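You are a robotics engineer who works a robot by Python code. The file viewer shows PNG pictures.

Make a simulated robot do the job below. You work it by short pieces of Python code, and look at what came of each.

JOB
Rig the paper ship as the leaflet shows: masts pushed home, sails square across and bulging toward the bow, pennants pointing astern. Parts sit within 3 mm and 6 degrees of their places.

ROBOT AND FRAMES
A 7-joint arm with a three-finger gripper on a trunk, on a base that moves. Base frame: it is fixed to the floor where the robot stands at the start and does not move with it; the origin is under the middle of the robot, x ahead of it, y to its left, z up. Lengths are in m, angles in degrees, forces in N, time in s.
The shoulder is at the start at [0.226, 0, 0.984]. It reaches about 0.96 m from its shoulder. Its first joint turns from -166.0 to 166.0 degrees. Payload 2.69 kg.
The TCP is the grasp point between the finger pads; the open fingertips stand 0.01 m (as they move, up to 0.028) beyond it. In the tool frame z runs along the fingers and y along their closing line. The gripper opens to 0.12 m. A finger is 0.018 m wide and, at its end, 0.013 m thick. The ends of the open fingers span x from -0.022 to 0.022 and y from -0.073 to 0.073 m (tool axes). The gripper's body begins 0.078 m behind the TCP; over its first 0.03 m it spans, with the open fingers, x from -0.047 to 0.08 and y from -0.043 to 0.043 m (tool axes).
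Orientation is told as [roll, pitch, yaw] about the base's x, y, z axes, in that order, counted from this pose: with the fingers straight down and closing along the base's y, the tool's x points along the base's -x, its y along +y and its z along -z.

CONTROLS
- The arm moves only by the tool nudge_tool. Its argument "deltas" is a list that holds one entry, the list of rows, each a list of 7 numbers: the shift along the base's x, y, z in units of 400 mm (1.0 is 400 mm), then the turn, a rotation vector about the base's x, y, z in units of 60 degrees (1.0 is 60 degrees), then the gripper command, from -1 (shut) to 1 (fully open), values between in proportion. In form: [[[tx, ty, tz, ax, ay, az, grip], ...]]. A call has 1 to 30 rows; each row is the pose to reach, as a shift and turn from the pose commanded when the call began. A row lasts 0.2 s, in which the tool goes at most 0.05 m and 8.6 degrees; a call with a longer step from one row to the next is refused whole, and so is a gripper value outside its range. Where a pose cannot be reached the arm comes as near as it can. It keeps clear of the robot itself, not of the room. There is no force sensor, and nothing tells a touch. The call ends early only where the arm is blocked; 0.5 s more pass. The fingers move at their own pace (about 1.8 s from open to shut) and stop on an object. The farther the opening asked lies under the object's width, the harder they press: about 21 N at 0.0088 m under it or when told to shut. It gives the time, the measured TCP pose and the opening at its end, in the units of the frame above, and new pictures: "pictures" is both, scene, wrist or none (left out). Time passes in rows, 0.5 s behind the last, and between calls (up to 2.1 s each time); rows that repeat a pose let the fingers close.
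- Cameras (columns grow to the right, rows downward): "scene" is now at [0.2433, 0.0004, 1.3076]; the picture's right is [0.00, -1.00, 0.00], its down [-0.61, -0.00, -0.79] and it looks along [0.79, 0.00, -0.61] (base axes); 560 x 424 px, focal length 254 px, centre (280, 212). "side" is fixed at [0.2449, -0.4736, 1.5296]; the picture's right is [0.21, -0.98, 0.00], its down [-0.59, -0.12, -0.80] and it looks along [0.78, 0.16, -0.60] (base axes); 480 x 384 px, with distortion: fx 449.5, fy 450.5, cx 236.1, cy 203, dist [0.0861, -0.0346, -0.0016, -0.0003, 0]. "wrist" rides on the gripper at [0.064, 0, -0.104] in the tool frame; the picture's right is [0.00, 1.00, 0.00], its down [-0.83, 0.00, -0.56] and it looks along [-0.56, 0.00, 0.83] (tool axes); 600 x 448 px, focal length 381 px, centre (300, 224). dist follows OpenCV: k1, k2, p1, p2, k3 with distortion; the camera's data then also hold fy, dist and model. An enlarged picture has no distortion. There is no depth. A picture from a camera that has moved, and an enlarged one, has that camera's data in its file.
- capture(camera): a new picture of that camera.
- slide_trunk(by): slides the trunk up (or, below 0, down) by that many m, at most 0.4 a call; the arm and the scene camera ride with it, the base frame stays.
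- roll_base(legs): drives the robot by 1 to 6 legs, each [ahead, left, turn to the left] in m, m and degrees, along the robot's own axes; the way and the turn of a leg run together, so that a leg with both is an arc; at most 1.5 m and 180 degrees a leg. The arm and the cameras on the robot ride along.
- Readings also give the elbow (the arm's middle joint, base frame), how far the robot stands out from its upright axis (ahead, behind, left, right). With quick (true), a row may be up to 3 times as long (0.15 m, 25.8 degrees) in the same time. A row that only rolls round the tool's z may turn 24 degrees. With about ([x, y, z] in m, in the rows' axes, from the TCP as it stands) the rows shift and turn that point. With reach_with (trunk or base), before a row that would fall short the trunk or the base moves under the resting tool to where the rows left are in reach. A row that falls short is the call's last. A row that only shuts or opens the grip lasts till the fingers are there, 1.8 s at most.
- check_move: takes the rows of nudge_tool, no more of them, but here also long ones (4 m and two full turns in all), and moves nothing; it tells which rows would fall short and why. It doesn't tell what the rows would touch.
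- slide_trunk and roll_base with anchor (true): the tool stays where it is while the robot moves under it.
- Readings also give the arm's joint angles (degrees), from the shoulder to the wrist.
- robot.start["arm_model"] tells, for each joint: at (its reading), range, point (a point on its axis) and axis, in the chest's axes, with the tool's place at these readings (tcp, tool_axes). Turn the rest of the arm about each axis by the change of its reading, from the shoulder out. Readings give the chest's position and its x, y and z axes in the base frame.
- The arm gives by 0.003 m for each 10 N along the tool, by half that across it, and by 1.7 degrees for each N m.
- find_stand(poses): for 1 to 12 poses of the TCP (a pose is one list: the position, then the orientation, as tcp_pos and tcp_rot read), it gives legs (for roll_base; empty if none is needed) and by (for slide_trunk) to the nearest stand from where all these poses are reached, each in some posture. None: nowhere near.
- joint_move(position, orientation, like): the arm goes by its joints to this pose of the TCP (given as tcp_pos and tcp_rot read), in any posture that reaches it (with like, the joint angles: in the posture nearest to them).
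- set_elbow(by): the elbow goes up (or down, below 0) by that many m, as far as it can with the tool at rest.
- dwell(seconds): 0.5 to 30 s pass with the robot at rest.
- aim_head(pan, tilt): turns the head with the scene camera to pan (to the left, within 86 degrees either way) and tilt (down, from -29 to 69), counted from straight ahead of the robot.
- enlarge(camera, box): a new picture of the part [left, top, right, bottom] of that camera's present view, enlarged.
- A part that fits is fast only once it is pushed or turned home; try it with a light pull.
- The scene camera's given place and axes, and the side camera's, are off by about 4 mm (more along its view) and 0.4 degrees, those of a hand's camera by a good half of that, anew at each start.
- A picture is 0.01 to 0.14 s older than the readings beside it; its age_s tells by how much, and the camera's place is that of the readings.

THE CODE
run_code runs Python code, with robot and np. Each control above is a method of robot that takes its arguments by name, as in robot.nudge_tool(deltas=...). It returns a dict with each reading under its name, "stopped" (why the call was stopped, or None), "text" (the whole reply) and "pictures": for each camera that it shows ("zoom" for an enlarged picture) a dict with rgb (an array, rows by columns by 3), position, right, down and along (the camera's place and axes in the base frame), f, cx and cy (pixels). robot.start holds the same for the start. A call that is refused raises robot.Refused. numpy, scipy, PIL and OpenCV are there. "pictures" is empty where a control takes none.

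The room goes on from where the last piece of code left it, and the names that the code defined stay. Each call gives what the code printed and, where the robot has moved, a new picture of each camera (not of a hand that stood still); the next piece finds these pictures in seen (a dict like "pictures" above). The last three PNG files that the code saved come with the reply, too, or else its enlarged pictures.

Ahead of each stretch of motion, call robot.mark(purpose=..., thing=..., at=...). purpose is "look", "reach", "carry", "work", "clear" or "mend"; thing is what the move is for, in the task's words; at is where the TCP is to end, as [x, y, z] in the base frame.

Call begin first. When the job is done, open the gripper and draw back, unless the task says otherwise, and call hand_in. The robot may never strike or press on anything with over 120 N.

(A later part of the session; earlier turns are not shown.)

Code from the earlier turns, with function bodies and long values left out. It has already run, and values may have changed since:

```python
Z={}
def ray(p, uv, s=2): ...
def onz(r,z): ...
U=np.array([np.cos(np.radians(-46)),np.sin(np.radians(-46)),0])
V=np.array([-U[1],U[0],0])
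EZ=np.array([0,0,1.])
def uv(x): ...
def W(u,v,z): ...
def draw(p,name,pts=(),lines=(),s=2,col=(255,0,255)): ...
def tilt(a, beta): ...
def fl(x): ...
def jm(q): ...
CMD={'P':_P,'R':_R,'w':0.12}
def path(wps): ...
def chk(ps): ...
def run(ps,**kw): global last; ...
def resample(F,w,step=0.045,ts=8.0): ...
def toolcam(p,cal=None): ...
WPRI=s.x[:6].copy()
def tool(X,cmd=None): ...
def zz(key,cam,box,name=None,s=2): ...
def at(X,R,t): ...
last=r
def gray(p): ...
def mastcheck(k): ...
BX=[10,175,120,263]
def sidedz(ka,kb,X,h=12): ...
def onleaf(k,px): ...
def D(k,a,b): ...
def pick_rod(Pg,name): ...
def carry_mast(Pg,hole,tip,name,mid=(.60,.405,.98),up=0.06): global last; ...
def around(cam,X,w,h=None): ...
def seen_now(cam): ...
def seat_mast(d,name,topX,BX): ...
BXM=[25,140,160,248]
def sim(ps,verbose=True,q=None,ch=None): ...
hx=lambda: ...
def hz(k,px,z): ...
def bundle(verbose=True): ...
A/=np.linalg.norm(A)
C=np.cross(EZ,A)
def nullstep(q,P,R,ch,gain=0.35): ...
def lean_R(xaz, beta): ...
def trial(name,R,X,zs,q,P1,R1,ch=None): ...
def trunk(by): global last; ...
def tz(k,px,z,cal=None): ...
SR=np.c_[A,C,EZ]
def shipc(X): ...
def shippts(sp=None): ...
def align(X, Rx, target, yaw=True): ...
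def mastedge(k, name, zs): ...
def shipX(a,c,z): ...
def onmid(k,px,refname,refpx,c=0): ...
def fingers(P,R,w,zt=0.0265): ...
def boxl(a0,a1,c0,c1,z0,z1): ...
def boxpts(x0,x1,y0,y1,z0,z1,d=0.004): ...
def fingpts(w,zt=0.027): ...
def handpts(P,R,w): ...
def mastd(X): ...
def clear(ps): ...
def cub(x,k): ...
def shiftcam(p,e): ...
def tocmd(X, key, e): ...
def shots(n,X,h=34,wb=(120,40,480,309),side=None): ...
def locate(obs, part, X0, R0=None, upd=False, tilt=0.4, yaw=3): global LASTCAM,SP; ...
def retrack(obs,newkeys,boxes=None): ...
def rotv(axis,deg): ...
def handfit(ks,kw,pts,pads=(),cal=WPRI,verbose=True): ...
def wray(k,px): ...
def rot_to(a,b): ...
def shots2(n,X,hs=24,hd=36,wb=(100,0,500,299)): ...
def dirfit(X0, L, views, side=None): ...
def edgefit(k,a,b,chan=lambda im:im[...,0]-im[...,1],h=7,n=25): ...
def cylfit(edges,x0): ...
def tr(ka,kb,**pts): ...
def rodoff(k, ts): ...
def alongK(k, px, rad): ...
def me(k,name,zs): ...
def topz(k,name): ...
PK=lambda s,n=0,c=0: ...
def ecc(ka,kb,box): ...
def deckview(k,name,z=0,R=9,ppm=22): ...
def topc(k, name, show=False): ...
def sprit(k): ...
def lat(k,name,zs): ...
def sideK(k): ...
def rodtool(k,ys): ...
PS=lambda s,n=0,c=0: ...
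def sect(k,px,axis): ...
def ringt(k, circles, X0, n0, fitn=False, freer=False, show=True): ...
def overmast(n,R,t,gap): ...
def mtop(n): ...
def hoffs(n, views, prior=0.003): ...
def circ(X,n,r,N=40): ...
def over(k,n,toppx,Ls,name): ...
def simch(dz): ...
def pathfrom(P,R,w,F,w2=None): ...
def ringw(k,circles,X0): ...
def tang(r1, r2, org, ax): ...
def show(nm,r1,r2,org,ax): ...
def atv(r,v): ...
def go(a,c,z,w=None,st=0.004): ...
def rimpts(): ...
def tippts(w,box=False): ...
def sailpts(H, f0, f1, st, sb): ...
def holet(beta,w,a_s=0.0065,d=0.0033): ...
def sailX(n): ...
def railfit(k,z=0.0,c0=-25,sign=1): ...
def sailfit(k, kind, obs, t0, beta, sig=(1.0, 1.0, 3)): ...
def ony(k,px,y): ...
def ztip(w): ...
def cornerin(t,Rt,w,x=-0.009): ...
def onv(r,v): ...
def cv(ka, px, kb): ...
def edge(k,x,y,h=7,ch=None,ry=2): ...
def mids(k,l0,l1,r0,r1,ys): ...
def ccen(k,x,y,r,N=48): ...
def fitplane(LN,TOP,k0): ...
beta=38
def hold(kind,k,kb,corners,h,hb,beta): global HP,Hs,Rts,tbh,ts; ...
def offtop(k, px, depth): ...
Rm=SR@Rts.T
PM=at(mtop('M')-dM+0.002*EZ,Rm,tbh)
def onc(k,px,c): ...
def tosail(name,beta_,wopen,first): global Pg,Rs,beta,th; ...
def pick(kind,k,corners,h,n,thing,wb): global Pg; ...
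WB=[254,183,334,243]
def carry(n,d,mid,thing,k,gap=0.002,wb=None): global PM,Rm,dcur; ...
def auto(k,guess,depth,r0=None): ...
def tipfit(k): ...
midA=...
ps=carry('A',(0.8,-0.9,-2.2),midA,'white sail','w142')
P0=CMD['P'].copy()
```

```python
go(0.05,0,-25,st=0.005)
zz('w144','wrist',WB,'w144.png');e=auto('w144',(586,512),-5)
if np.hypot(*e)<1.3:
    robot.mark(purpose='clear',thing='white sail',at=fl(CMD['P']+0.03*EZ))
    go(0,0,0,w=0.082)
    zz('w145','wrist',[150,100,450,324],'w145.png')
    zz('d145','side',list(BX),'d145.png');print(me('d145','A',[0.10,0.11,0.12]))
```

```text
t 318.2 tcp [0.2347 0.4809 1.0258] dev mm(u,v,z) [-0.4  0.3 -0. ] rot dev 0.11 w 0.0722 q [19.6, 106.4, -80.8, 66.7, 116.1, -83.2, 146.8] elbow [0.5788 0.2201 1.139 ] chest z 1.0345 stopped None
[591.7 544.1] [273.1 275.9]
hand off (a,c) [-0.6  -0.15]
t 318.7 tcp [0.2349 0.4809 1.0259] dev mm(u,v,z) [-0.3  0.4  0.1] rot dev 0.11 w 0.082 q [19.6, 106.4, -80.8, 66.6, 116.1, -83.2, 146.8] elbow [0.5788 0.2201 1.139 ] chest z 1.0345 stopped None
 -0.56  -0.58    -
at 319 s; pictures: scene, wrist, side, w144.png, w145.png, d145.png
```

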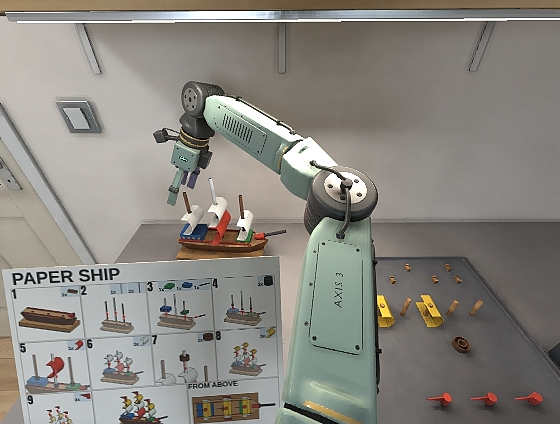

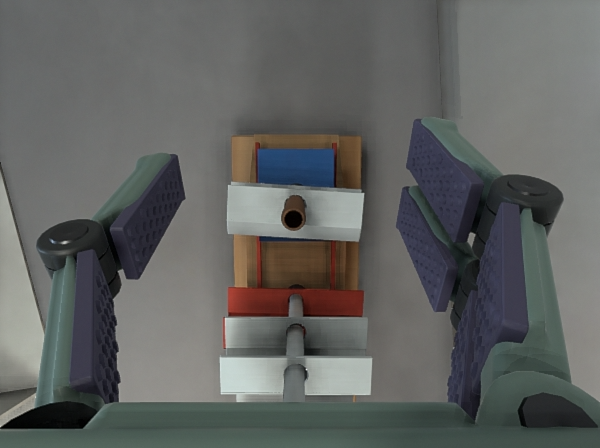

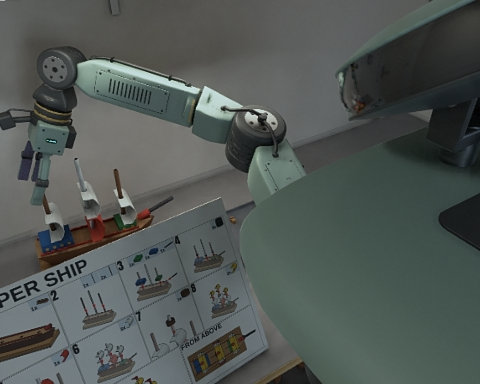

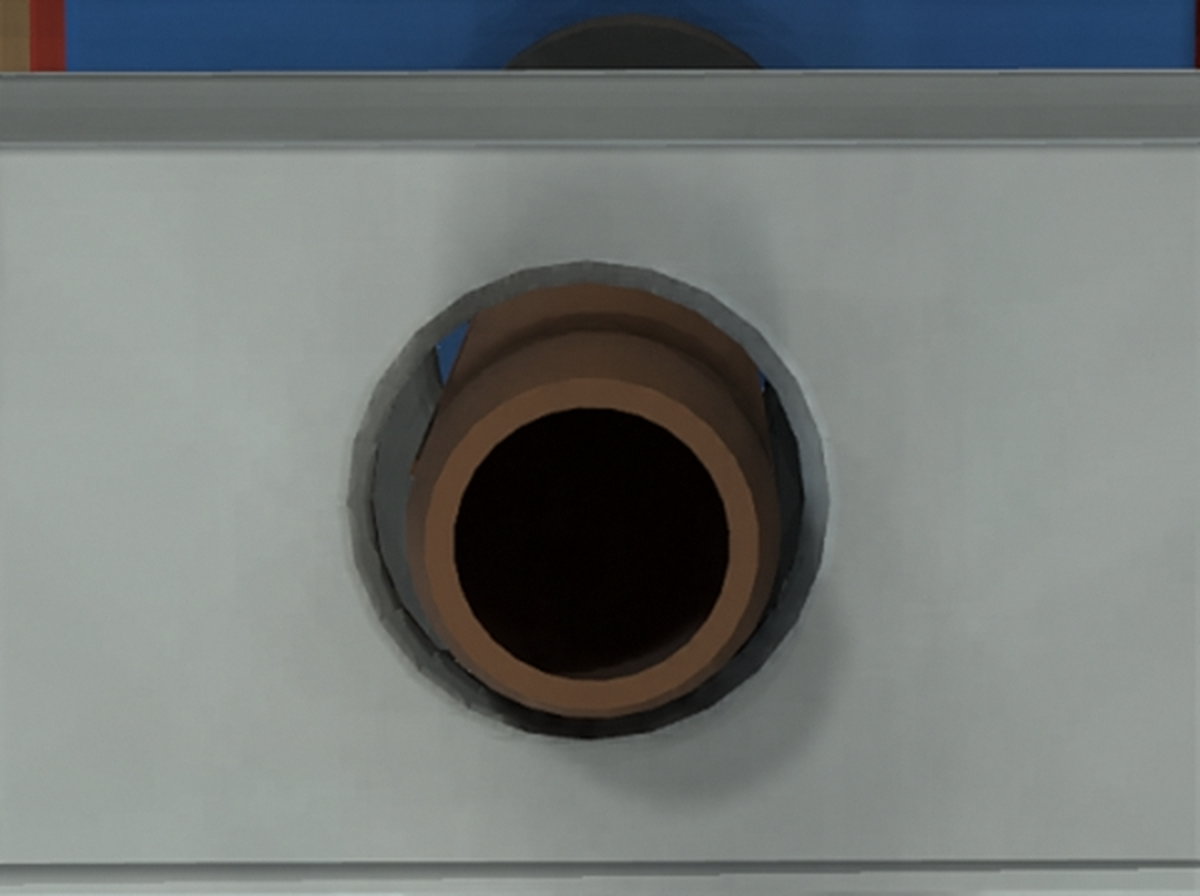

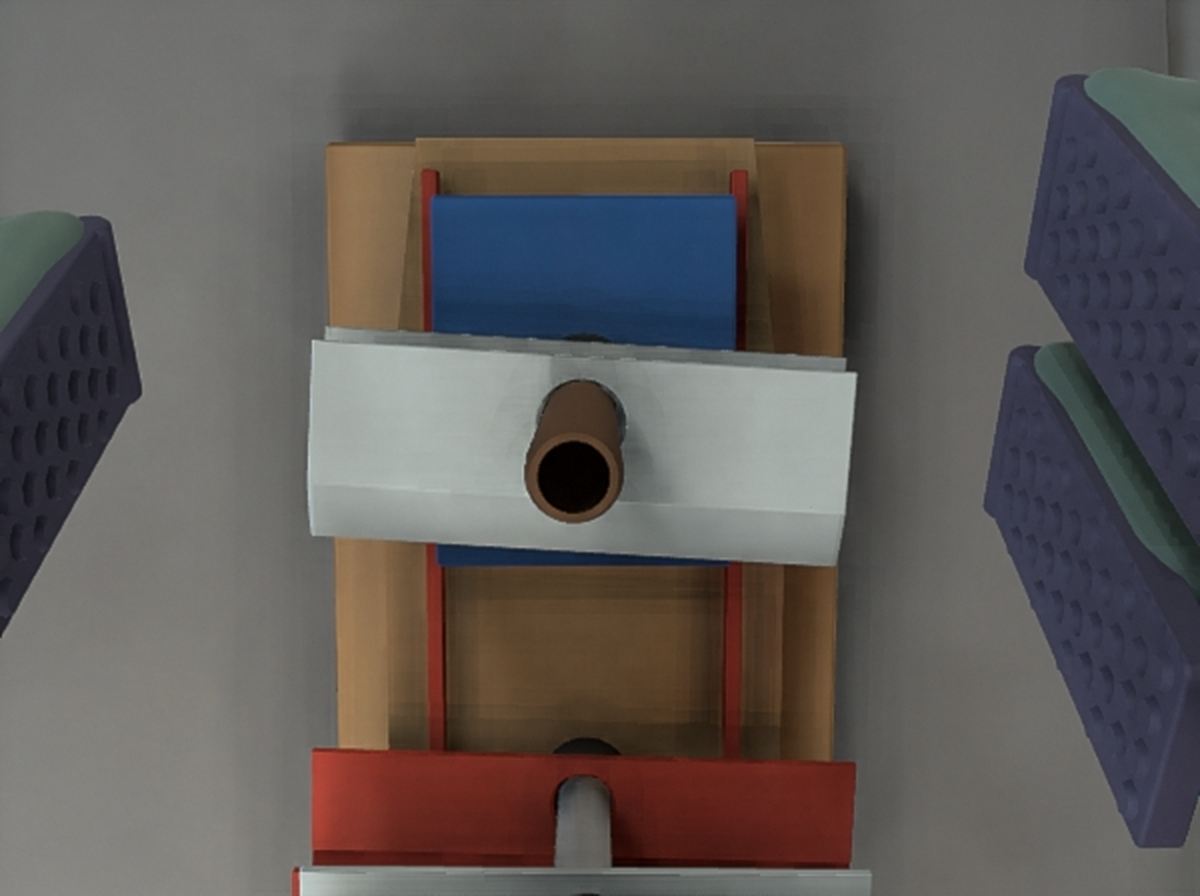

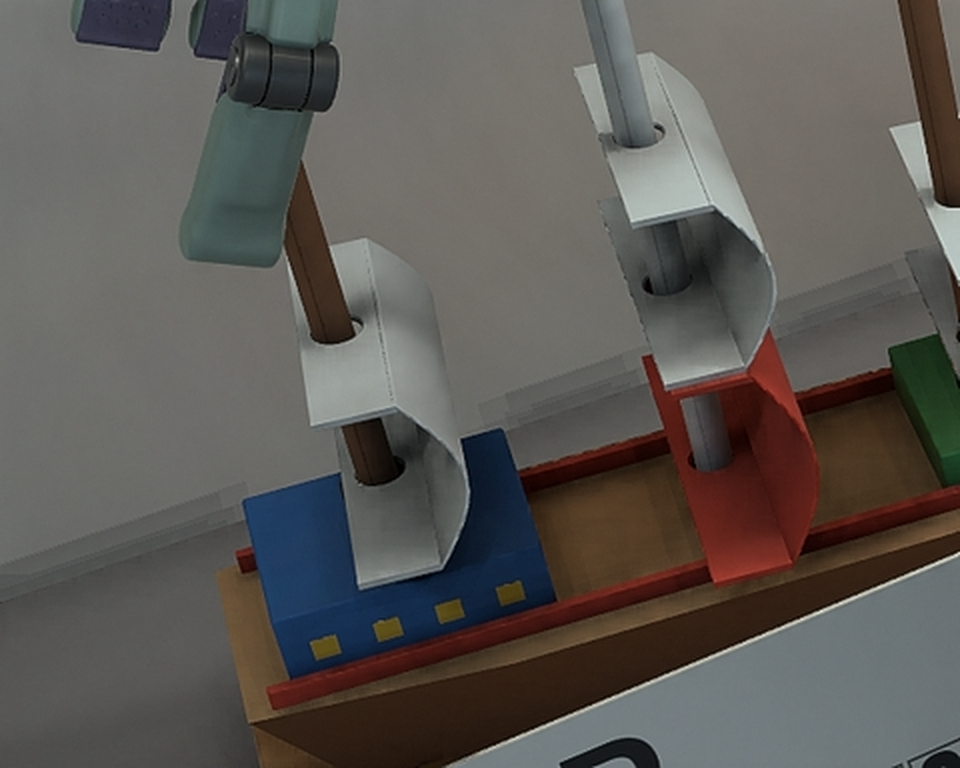

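```python
P0,R0_=CMD['P'].copy(),CMD['R'].copy()
Rn=tilt(U,23);tn=np.array([-0.0052,-0.0003,0.0200]);nest=W(0.8755,0.1785,0.8196)
Pg=at(nest,Rn,tn);Ppre=Pg+0.014*EZ
def fromaft(P0,R0_,up=0.028): return [(P0+up*EZ,R0_),(P0+(up+0.004)*EZ-0.06*C,R0_),(P0+up*EZ-0.095*C+0.04*A,R0_),(P0+up*EZ-0.10*C+0.19*A,R0_)]
F=[(P0,R0_)]+fromaft(P0,R0_)+[(W(0.84,0.2,0.93),Rn),(Pg+0.04*EZ,Rn)]
ps=resample(F,0.04);ps=[(p[0],p[1],0.082 if i<6 else 0.038) for i,p in enumerate(ps)]+[(Ppre+0.008*EZ,Rn,0.038),(Ppre,Rn,0.038)]
sim(ps);clear(ps);chk(ps);print([np.round(shipc(p[0])*1000).astype(int).tolist() for p in ps[:8]])
```

```text
sim: n 21 q [ 103.   89.  -84.   90.  112. -100.   80.] elbow [ 0.856  -0.1624  1.0345] min elbow z 1.034 leaf 0.111 err 0.0000 wrist top 1.270 margin 11
hand: leaflet 0.093 masts mm {'A': np.float64(14.6), 'M': np.float64(26.0), 'F': np.float64(40.2)} lowest z 0.8206
every row is in reach
[[-84, -15, 194], [-84, -58, 197], [-52, -87, 194], [-11, -95, 193], [33, -97, 193], [77, -98, 193], [119, -103, 190], [160, -114, 178]]
at 319 s; pictures: scene, wrist, side
```

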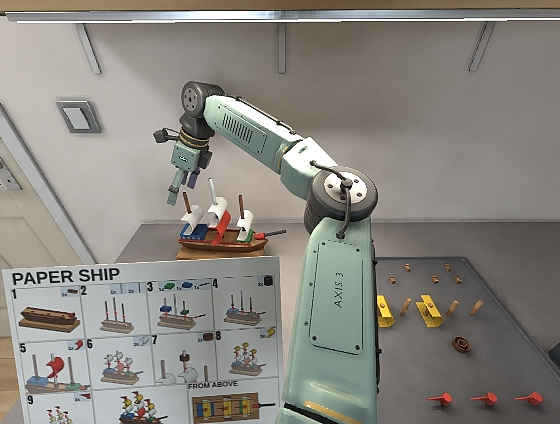

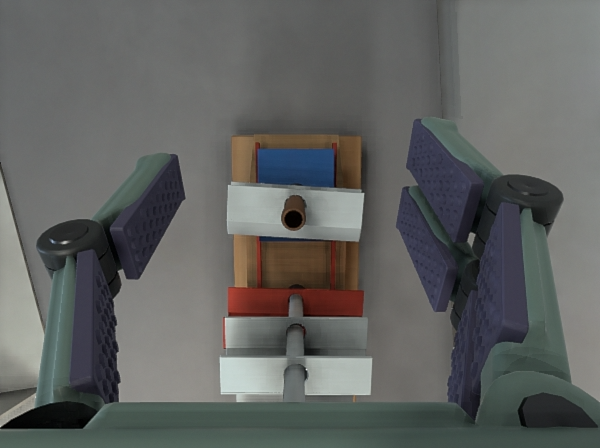

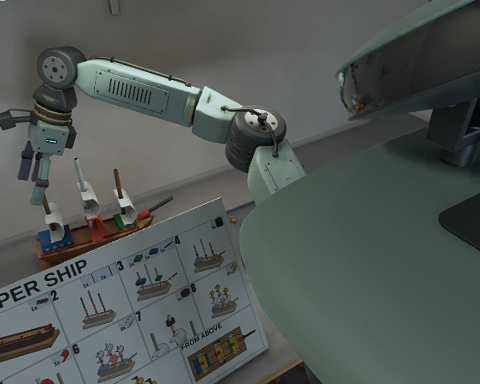

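```python
robot.mark(purpose='reach',thing="crow's nest",at=fl(Ppre))
run(ps)
zz('w146','wrist',[200,110,400,259],'w146.png')
zz('d146','side',list(BXM));print([topc('d146',n) for n in 'AMF'])
```

```text
t 323.3 tcp [0.877  0.1776 0.8529] dev mm(u,v,z) [-1.5 -1.2 -1.1] rot dev 0.29 w 0.0384 q [103.3, 89.6, -84.1, 90.4, 112.5, -100.5, 80.6] elbow [ 0.8527 -0.1598  1.0332] chest z 1.0317 stopped None
[(-0.6, -0.01), (-0.64, -0.22), (-0.46, 0.4)]
at 323 s; pictures: scene, wrist, side, w146.png
```

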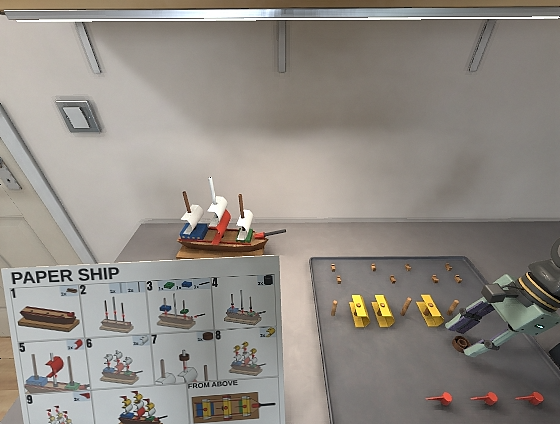

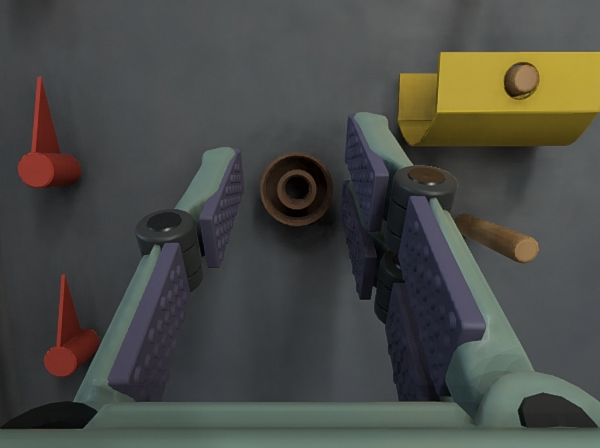

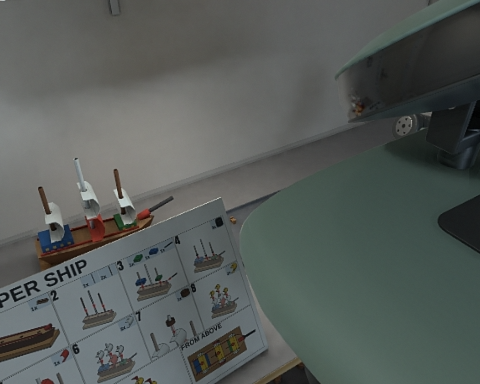

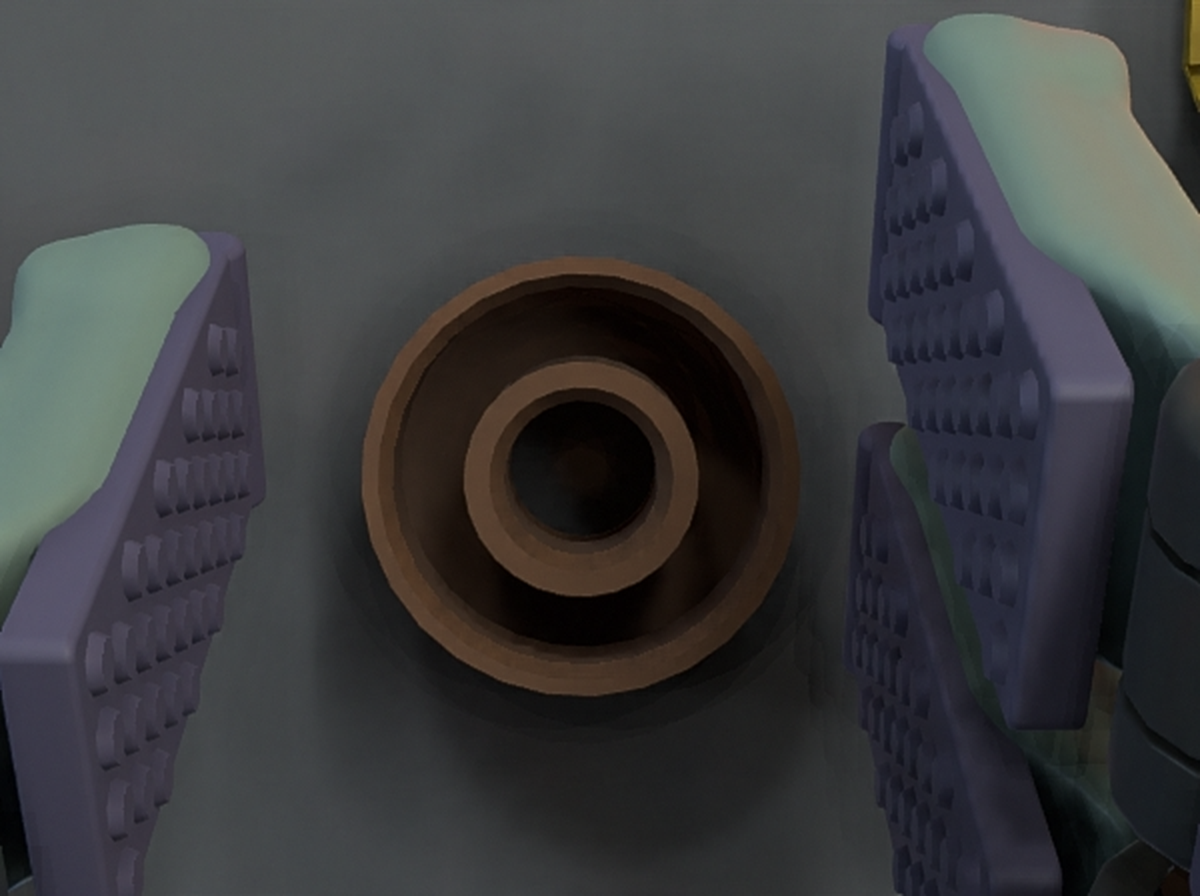

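View /workdir/runs/start0/w146.png

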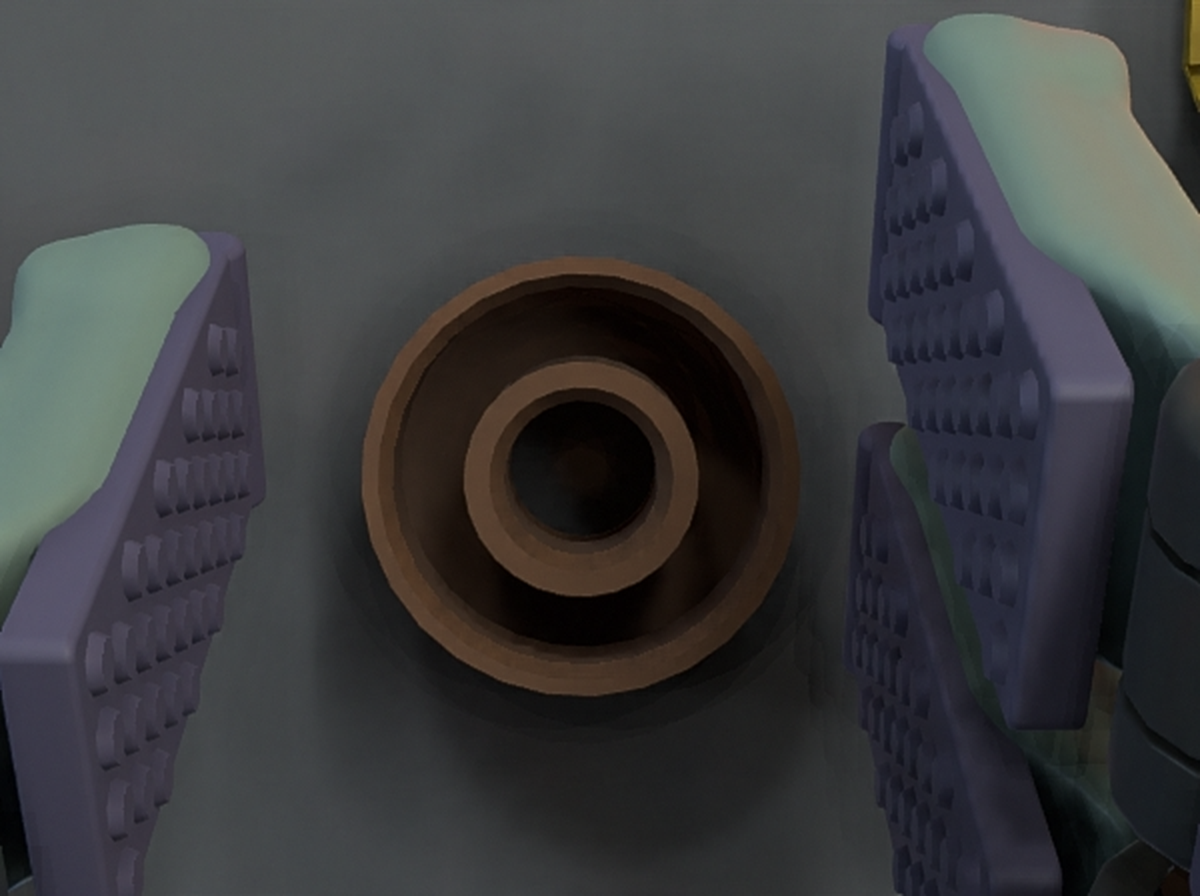

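View /workdir/runs/start0/L65a.png

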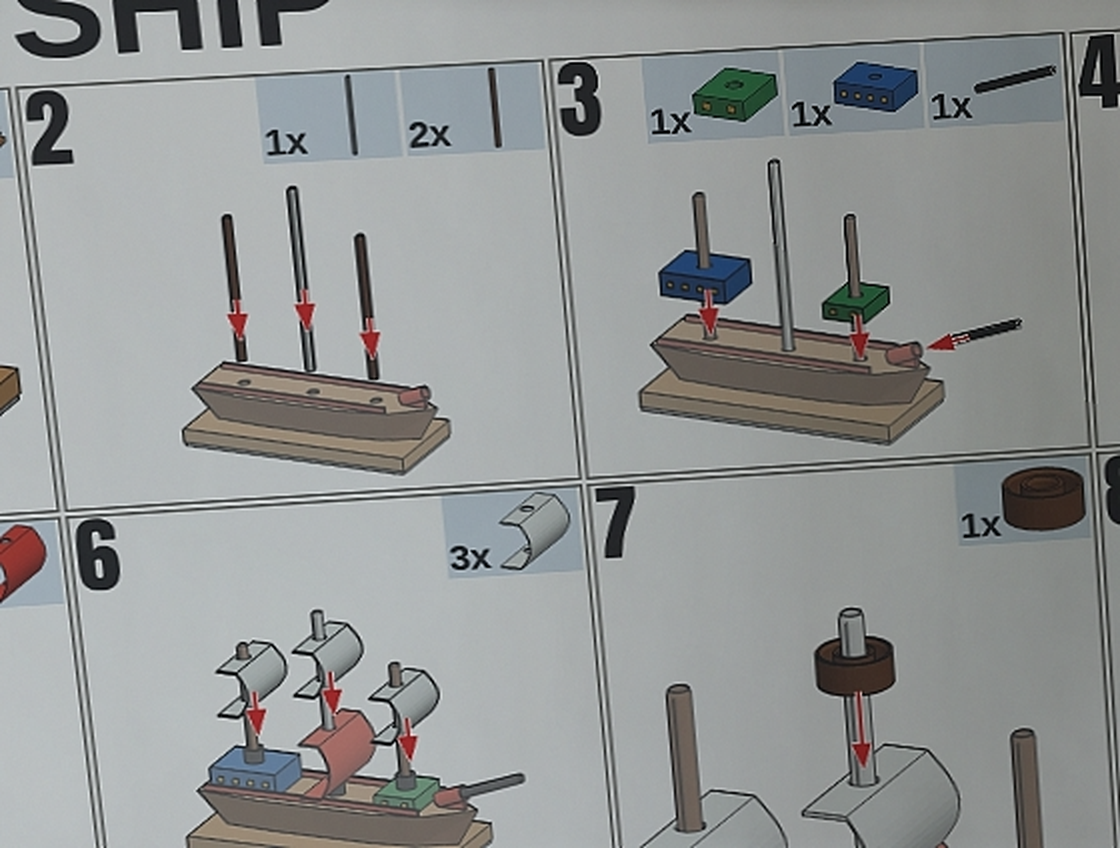

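View /workdir/runs/start0/L65b.png

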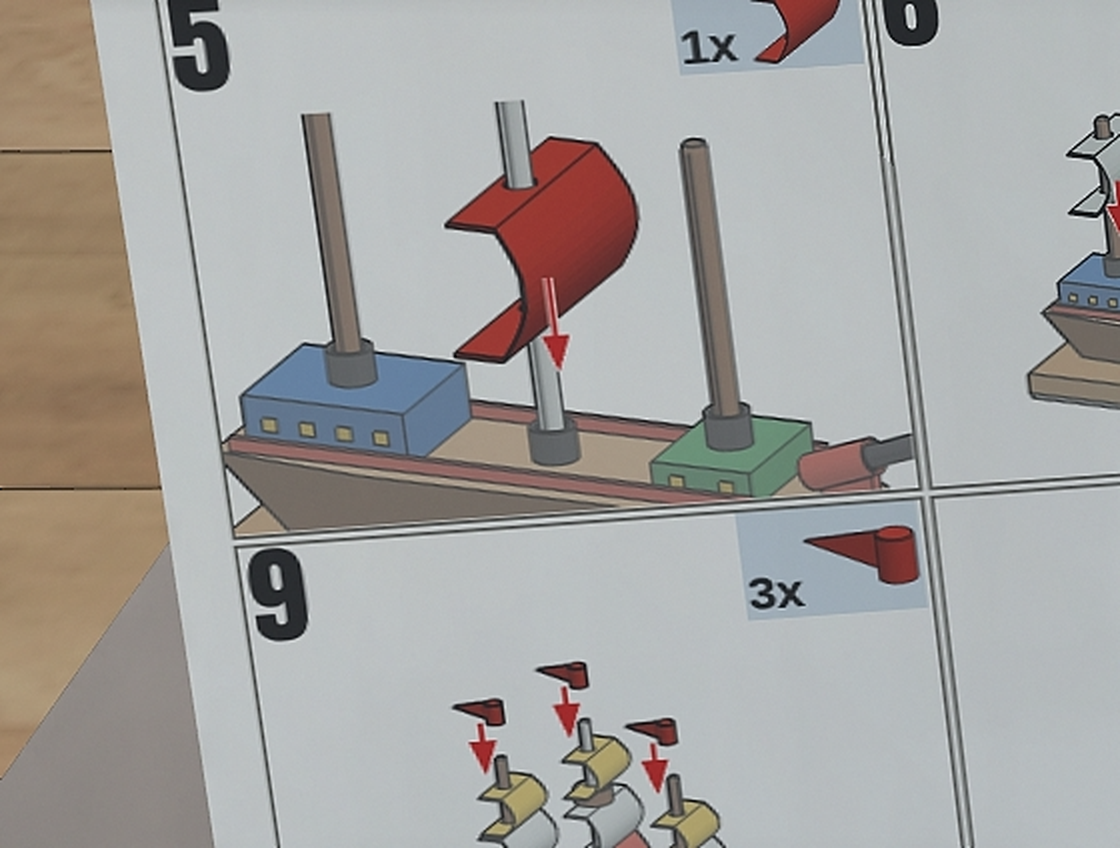

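View /workdir/runs/start0/d145.png

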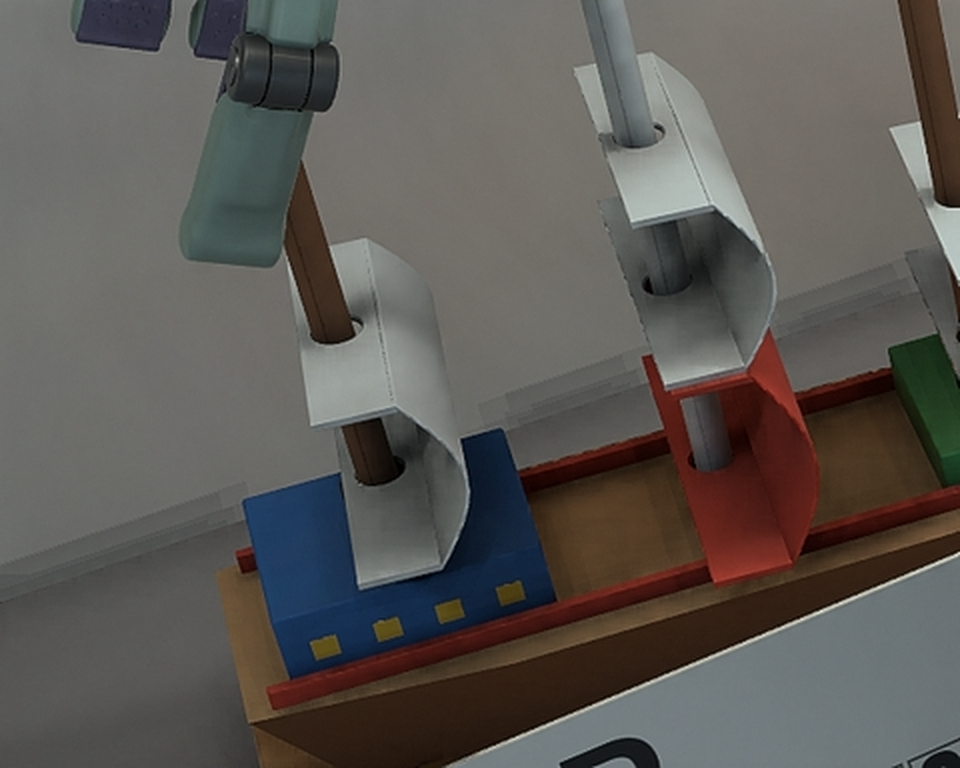

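```python
import inspect
k='w146';Rn=CMD['R'].copy();n0=Rn.T@(-EZ)
outer=[(362,476),(801,476),(581,256),(581,697)]
for zt in (0.8196,):
    Xs=[onz(wray(k,p),zt) for p in outer];print([np.round(uv(x)*1000,1) for x in Xs],np.linalg.norm(Xs[0]-Xs[1]),np.linalg.norm(Xs[2]-Xs[3]))
    Xi=[onz(wray(k,p),zt) for p in [(464,476),(698,476),(490,476),(672,476),(581,597),(581,356)]];print(np.linalg.norm(Xi[0]-Xi[1]),np.linalg.norm(Xi[2]-Xi[3]),np.linalg.norm(Xi[4]-Xi[5]))
Xn=np.mean(Xs,0);print(uv(Xn),tool(Xn)*1000)
print('true tcp',uv(last['tcp_pos']),'cmd',uv(CMD['P']))
for r in (0.0145,0.0147,0.015):
    t,n=ringt(k,[(r,0,outer)],tool(Xn),n0);print(r,uv(CMD['P']+Rn@t))
print(ztip(0.03))
# lowest tip corner for target
tn=np.array([-0.0052,-0.0003,0.020])
for x in (-0.022,-0.009):print(x,(Rn@(np.array([x,0,ztip(0.029)])-tn))[2]*1000)
```

```text
[array([875.7, 164.9, 819.6]), array([875.7, 194.8, 819.6]), array([860.9, 179.8, 819.6]), array([891. , 179.8, 819.6])] 0.029960011501291208 0.03011564105086527
0.015969563140978405 0.01242077130567547 0.01645413079881461
[0.8758 0.1798 0.8196] [-10.9574   1.0466  32.7652]
true tcp [0.877  0.1776 0.8529] cmd [0.8785 0.1788 0.854 ]
ring tool mm [-8.51  1.1  27.93] axis [-0.391  0.     0.921] max res mm 0.04
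0.0145 [0.8754 0.1799 0.825 ]
ring tool mm [-9.5   1.09 29.77] axis [-0.391  0.     0.921] max res mm 0.04
0.0147 [0.8756 0.1799 0.8229]
ring tool mm [-10.99   1.07  32.52] axis [-0.391  0.     0.921] max res mm 0.04
0.015 [0.8759 0.1799 0.8198]
0.02677264075
-0.022 -12.838661969275687
-0.009 -7.759157298915128
at 323 s; pictures: none, as the robot has not moved
```

```python
t,n=ringt('w146',[(0.015,0,outer)],tool(Xn),n0,show=False);Xn=CMD['P']+Rn@t
tn=np.array([-0.0052,-0.0003,0.0212]);Pg=at(Xn,Rn,tn);print(uv(Pg),(uv(Pg)-uv(CMD['P']))*1000)
robot.mark(purpose='reach',thing="crow's nest",at=fl(Pg))
run(path([(Pg+0.004*EZ,Rn,None),(Pg,Rn,None),(Pg,Rn,0.0268)]))
P1=Pg+0.03*EZ;robot.mark(purpose='carry',thing="crow's nest",at=fl(P1))
run(path([(Pg+0.008*EZ,Rn,None),(P1,Rn,None,0.016)]))
zz('w147','wrist',[200,110,400,259],'w147.png')
```

```text
[0.8794 0.1802 0.8414] [  0.9116   1.3662 -12.6819]
t 324.6 tcp [0.8779 0.1798 0.8415] dev mm(u,v,z) [-1.5 -0.3  0.1] rot dev 0.29 w 0.0291 q [103.1, 88.6, -84.8, 90.1, 111.3, -99.9, 80.2] elbow [ 0.8539 -0.1613  1.0265] chest z 1.0318 stopped None
t 325.7 tcp [0.8785 0.1798 0.8719] dev mm(u,v,z) [-0.9 -0.4  0.5] rot dev 0.19 w 0.0291 q [102.9, 91.5, -83.0, 89.6, 114.3, -101.5, 80.9] elbow [ 0.8584 -0.1598  1.0429] chest z 1.0293 stopped None
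at 326 s; pictures: scene, wrist, side, w147.png
```

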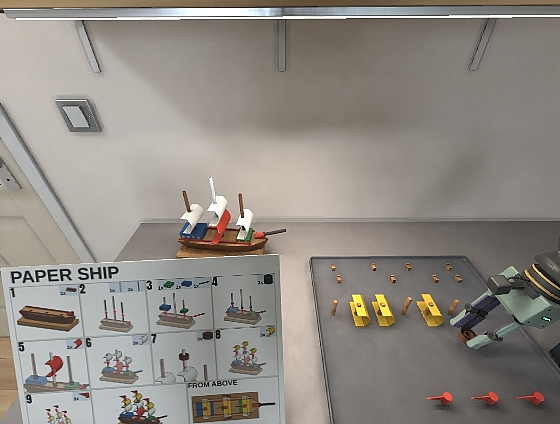

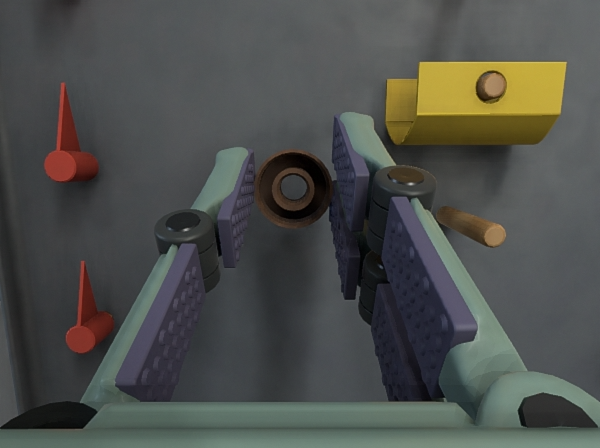

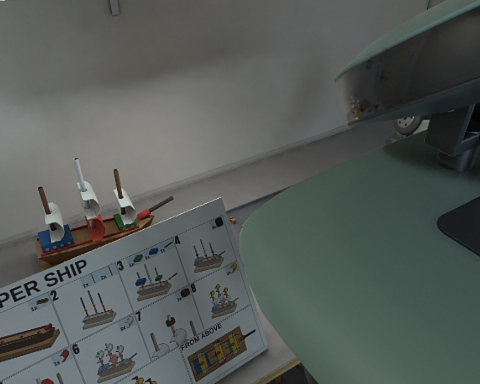

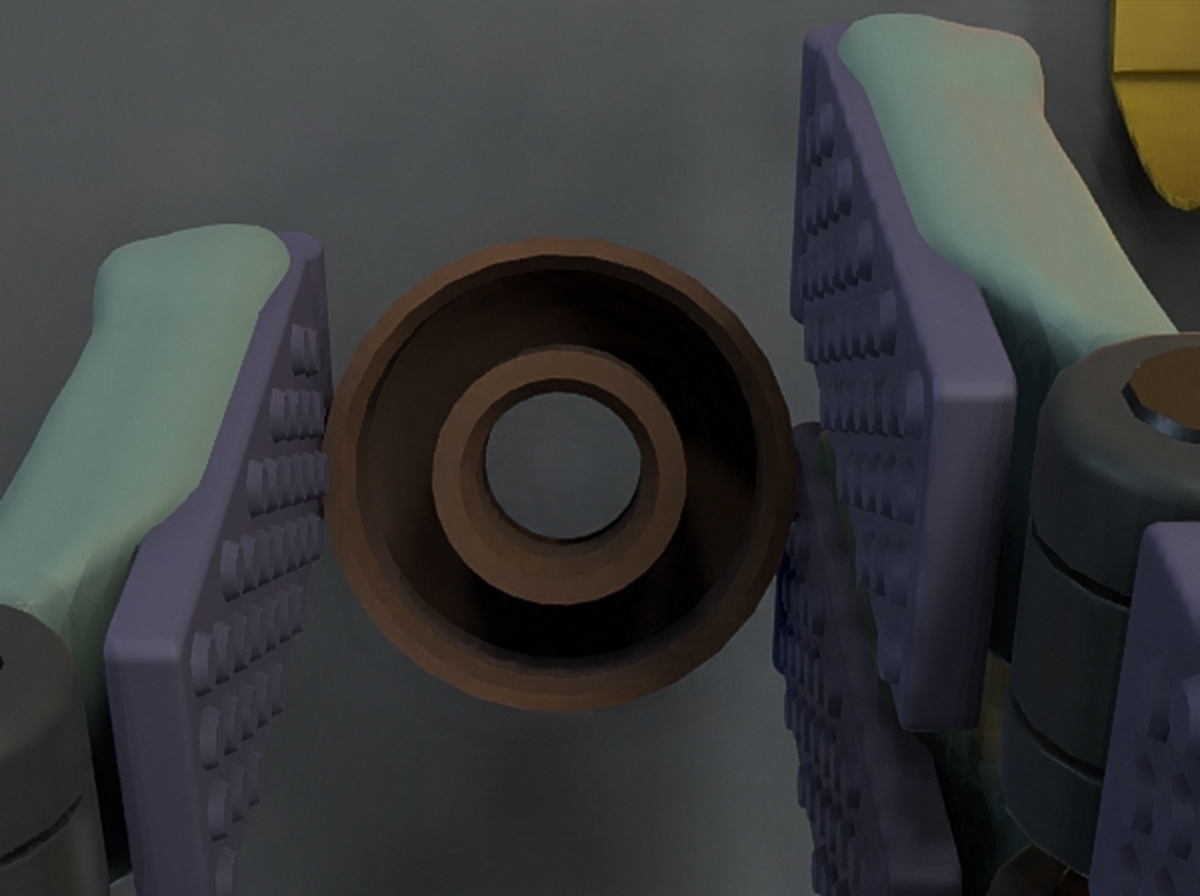

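```python
k='w147'
outer=[(325,474),(796,474),(560,237),(560,712)]
t,n=ringt(k,[(0.015,0,outer)],tn,n0)
t2,n2=ringt(k,[(0.008,0,[(433,476),(687,476),(560,347),(560,604)])],tn,n0)
c=toolcam(Z[k],WPRI)
Ls=[circ(t,n,0.015),circ(t,n,0.008),circ(t+0.0008*n,n,0.0054),circ(t+0.0128*n,n,0.0054)]
draw(c,'a.png',lines=Ls)
```

```text
ring tool mm [-5.72 -0.19 22.98] axis [-0.391  0.     0.921] max res mm 0.07
ring tool mm [-4.72 -0.2  21.42] axis [-0.391  0.     0.921] max res mm 0.05
at 326 s; pictures: a.png
```

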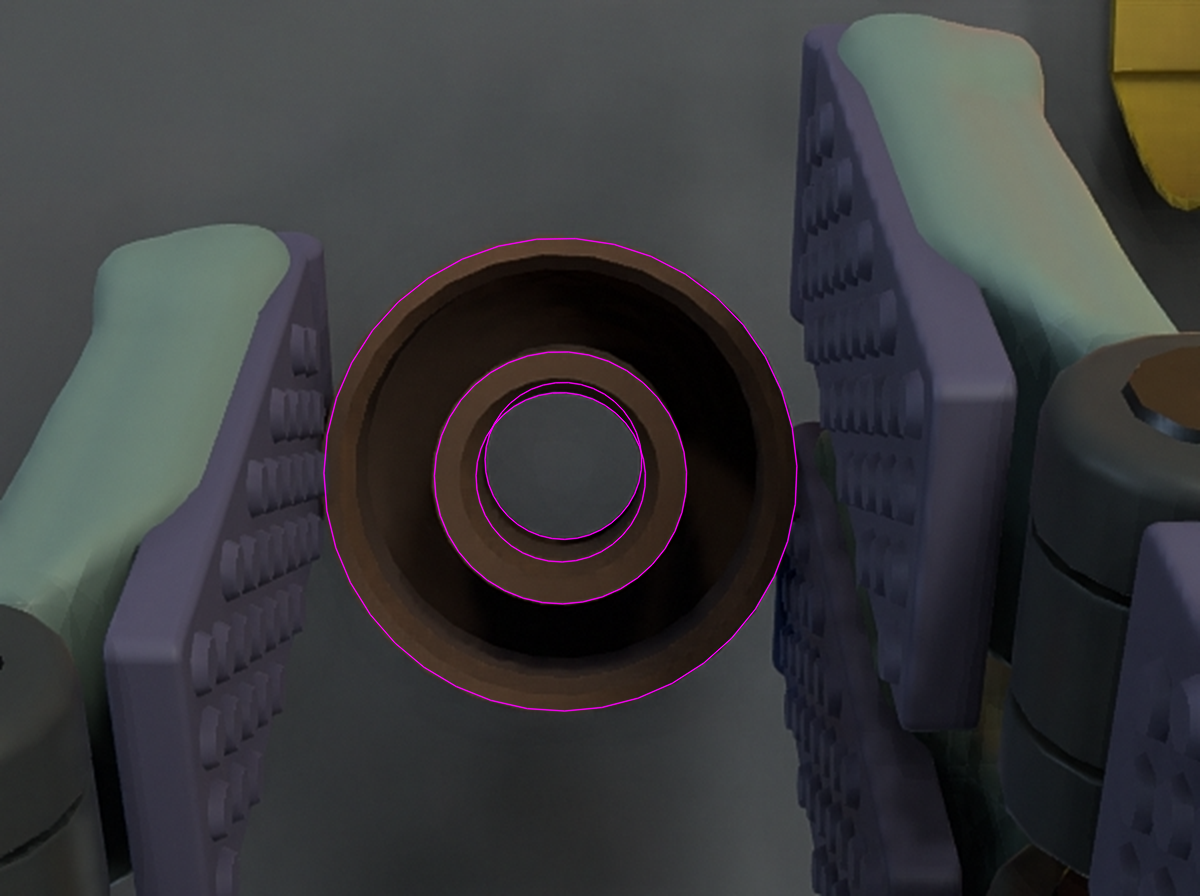

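```python
tN,nN=t.copy(),n.copy();HN=0.014;tbh=tN+HN*nN
Rm=tilt(A,23);dcur=SR@np.array([0.2,-1.1,-2.8])/1000
PM=at(mtop('M')-dcur+0.002*EZ,Rm,tbh);P0=CMD['P'].copy();print(uv(PM))
F=[(P0,Rn),(P0+0.035*EZ+0.005*V-0.005*U,Rn),(W(0.80,0.25,0.98),Rn),(W(0.62,0.40,1.075),Rm),(PM+0.06*A+0.011*EZ-0.004*C,Rm),(PM+0.009*EZ,Rm)]
ps=resample(F,CMD['w'],step=0.042)+[(PM+0.004*EZ,Rm,CMD['w']),(PM,Rm,CMD['w'])];sim(ps);clear(ps);chk(ps)
print([(np.round(shipc(p[0]+p[1]@tbh)*1000)).astype(int).tolist() for p in ps])
print([np.round(uv(p[0]+p[1]@tbh),3).tolist() for p in ps[:6]])
```

```text
[0.3216 0.4721 1.0969]
sim: n 20 q [ 27. 112. -76.  64. 120. -94. 142.] elbow [0.6139 0.197  1.1727] min elbow z 1.066 leaf 0.140 err 0.0000 wrist top 1.324 margin 10
hand: leaflet 0.201 masts mm {'A': np.float64(86.4), 'M': np.float64(15.8), 'F': np.float64(64.4)} lowest z 0.8755
every row is in reach
[[575, -228, 11], [549, -210, 35], [523, -191, 59], [496, -172, 83], [466, -151, 98], [435, -131, 113], [404, -110, 128], [373, -89, 143], [343, -68, 158], [312, -47, 173], [275, -37, 181], [236, -31, 186], [196, -25, 192], [157, -18, 197], [118, -12, 202], [79, -6, 207], [39, -2, 209], [-1, 1, 208], [-1, 1, 203], [-1, 1, 199]]
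[[0.868, 0.187, 0.872], [0.844, 0.208, 0.896], [0.82, 0.229, 0.919], [0.795, 0.251, 0.943], [0.767, 0.274, 0.958], [0.738, 0.298, 0.973]]
at 326 s; pictures: scene, wrist, side
```

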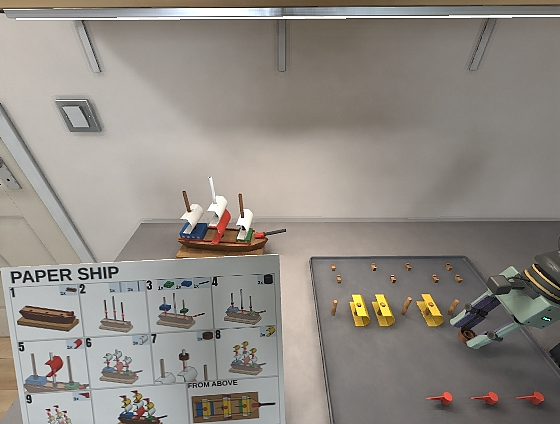

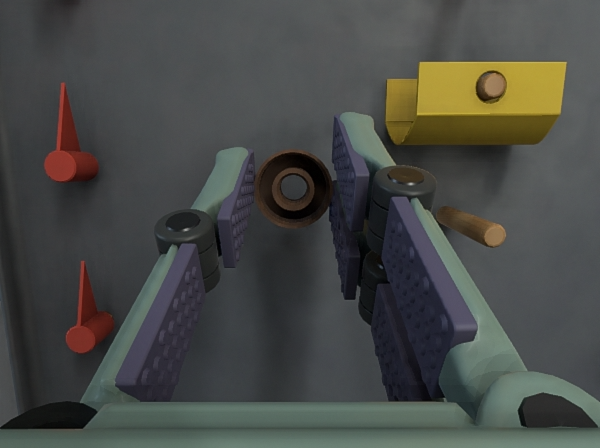

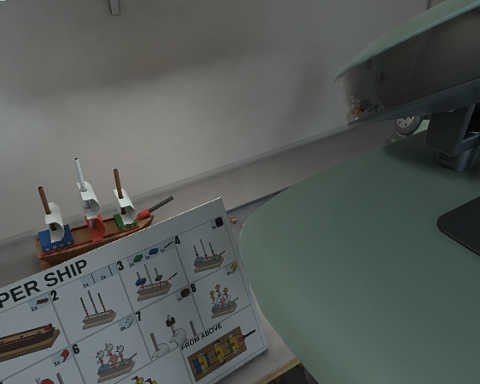

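```python
F=[(P0,Rn),(P0+0.035*EZ+0.005*V-0.005*U,Rn),(W(0.80,0.25,0.98),Rn),(W(0.62,0.40,1.07),Rm),(PM+0.06*A+0.006*EZ-0.004*C,Rm),(PM+0.018*A+0.007*EZ,Rm)]
w=CMD['w'];ps=resample(F,w,step=0.042)+[(PM+0.006*EZ+0.002*A,Rm,w),(PM+0.003*EZ,Rm,w),(PM,Rm,w)];sim(ps);clear(ps)
robot.mark(purpose='carry',thing="crow's nest",at=fl(PM-0.082*EZ))
run(ps)
zz('w148','wrist',[200,110,400,259],'w148.png');zz('d148','side',BXM,'d148.png')
```

```text
sim: n 20 q [ 27. 112. -76.  64. 120. -94. 142.] elbow [0.6139 0.1971 1.1725] min elbow z 1.067 leaf 0.139 err 0.0000 wrist top 1.321 margin 10
hand: leaflet 0.200 masts mm {'A': np.float64(86.4), 'M': np.float64(15.8), 'F': np.float64(60.2)} lowest z 0.8762
t 330.0 tcp [0.321  0.4728 1.0972] dev mm(u,v,z) [-0.6  0.7  0.3] rot dev 0.23 w 0.0291 q [26.7, 112.9, -77.7, 63.8, 121.3, -92.8, 141.2] elbow [0.6112 0.1948 1.1765] chest z 1.0309 stopped None
at 330 s; pictures: scene, wrist, side, w148.png, d148.png
```

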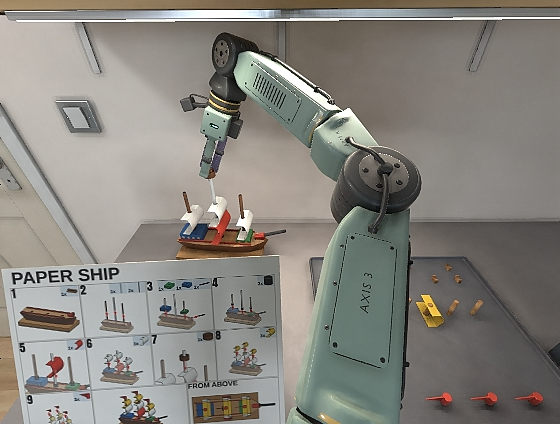

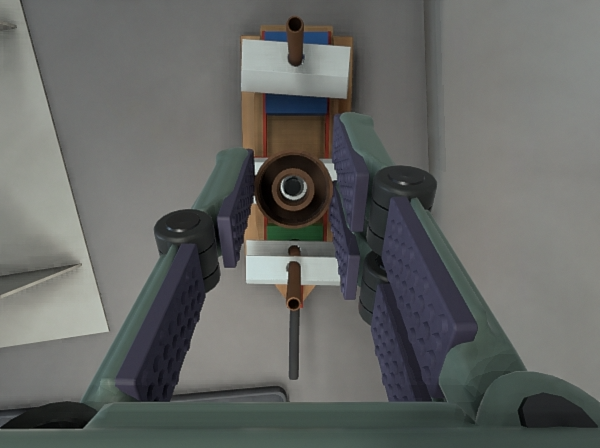

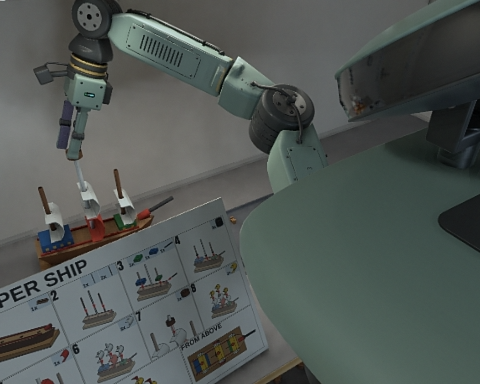

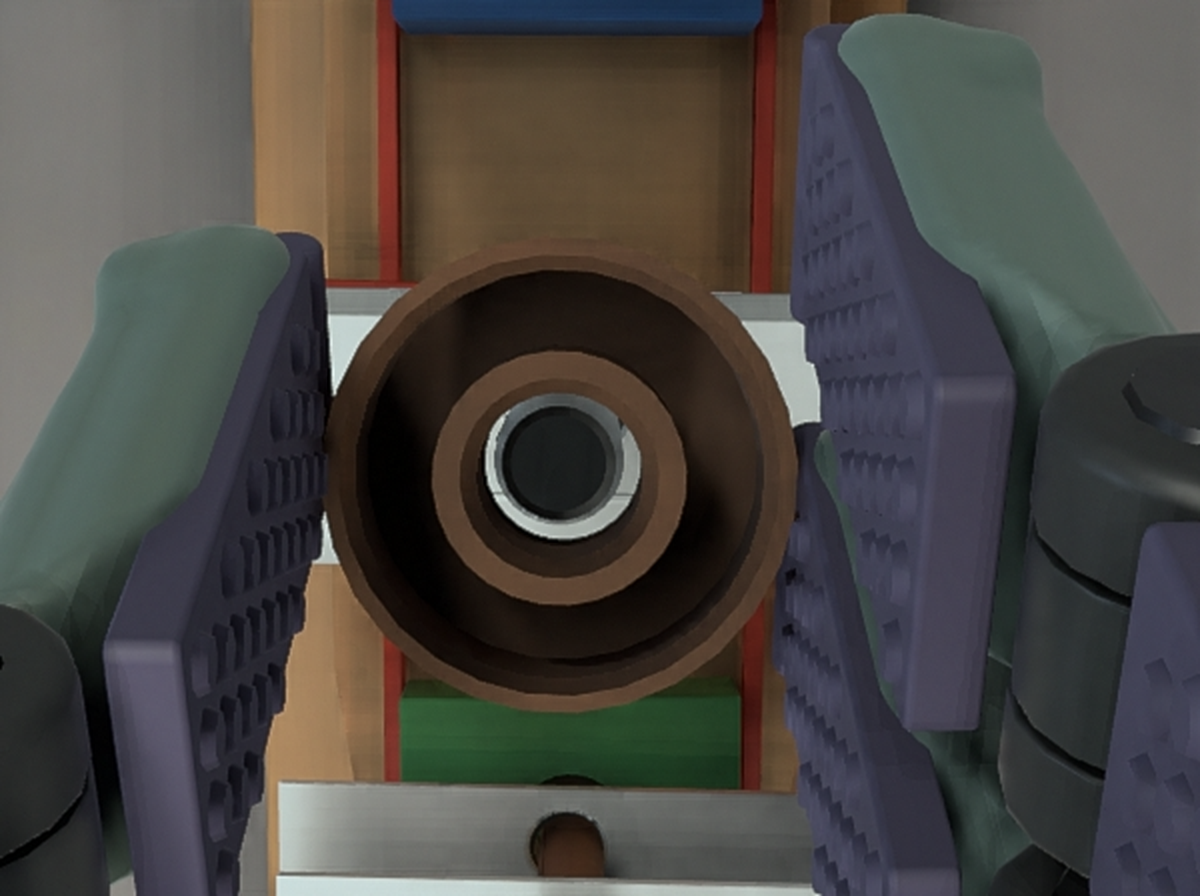

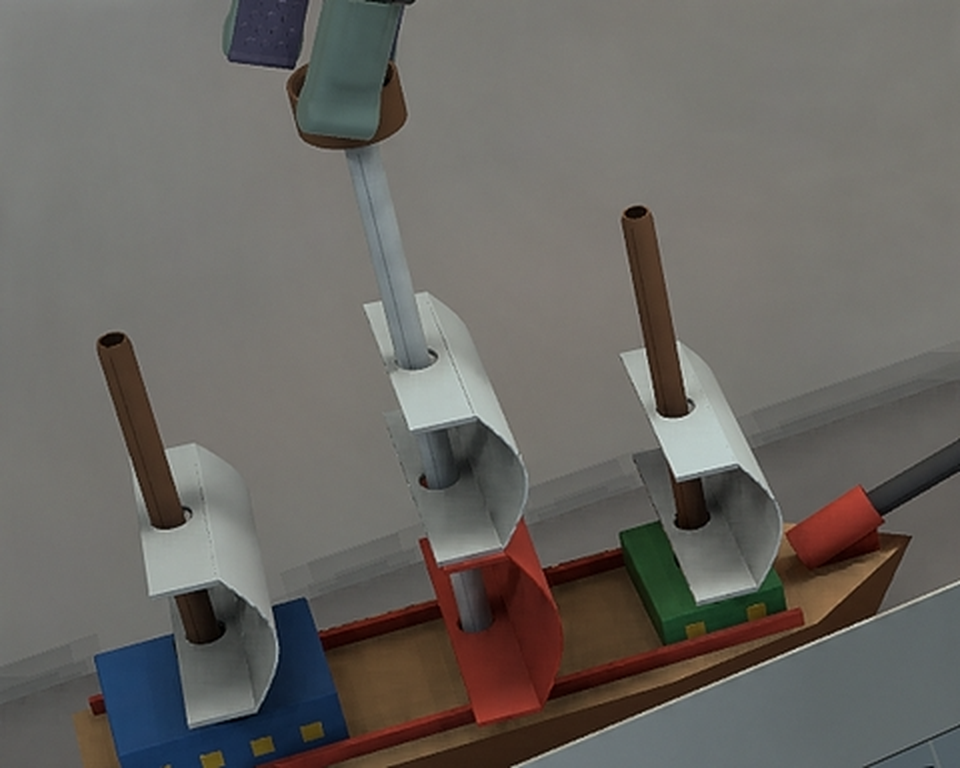

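```python
def offN(k,px,depth):
    c=toolcam(Z[k],WPRI);X=tN+depth/1000*nN;o,d=ray(c,px);Y=o+d*((X-o)@nN)/(d@nN);e=SR.T@(CMD['R']@(X-Y))*1000;print('hand off (a,c)',np.round(e[:2],2));return e[:2]
c0,ax=ccen('w148',557,459,53);print(c0,ax);e=offN('w148',c0,17)
w=CMD['w'];P=CMD['P']-0.7*(e[0]*A+e[1]*C)/1000
run([(P-0.002*EZ,Rm,w)]+path([(P-0.002*EZ,Rm,w)])[:0]+[(P-z/1000*EZ,Rm,w) for z in (6,11,17,24,31,37)])
zz('w149','wrist',[200,110,400,259],'w149.png');zz('d149','side',BXM,'d149.png')
```

```text
[556.1453 460.7256] (105.33759307861328, 115.20398712158203)
hand off (a,c) [-0.32  0.58]
t 331.6 tcp [0.3213 0.4717 1.0588] dev mm(u,v,z) [-0.6  0.  -1.1] rot dev 0.23 w 0.0291 q [29.1, 110.3, -79.1, 69.5, 120.2, -88.8, 142.3] elbow [0.6266 0.1956 1.1656] chest z 1.033 stopped None
at 332 s; pictures: scene, wrist, side, w149.png, d149.png
```

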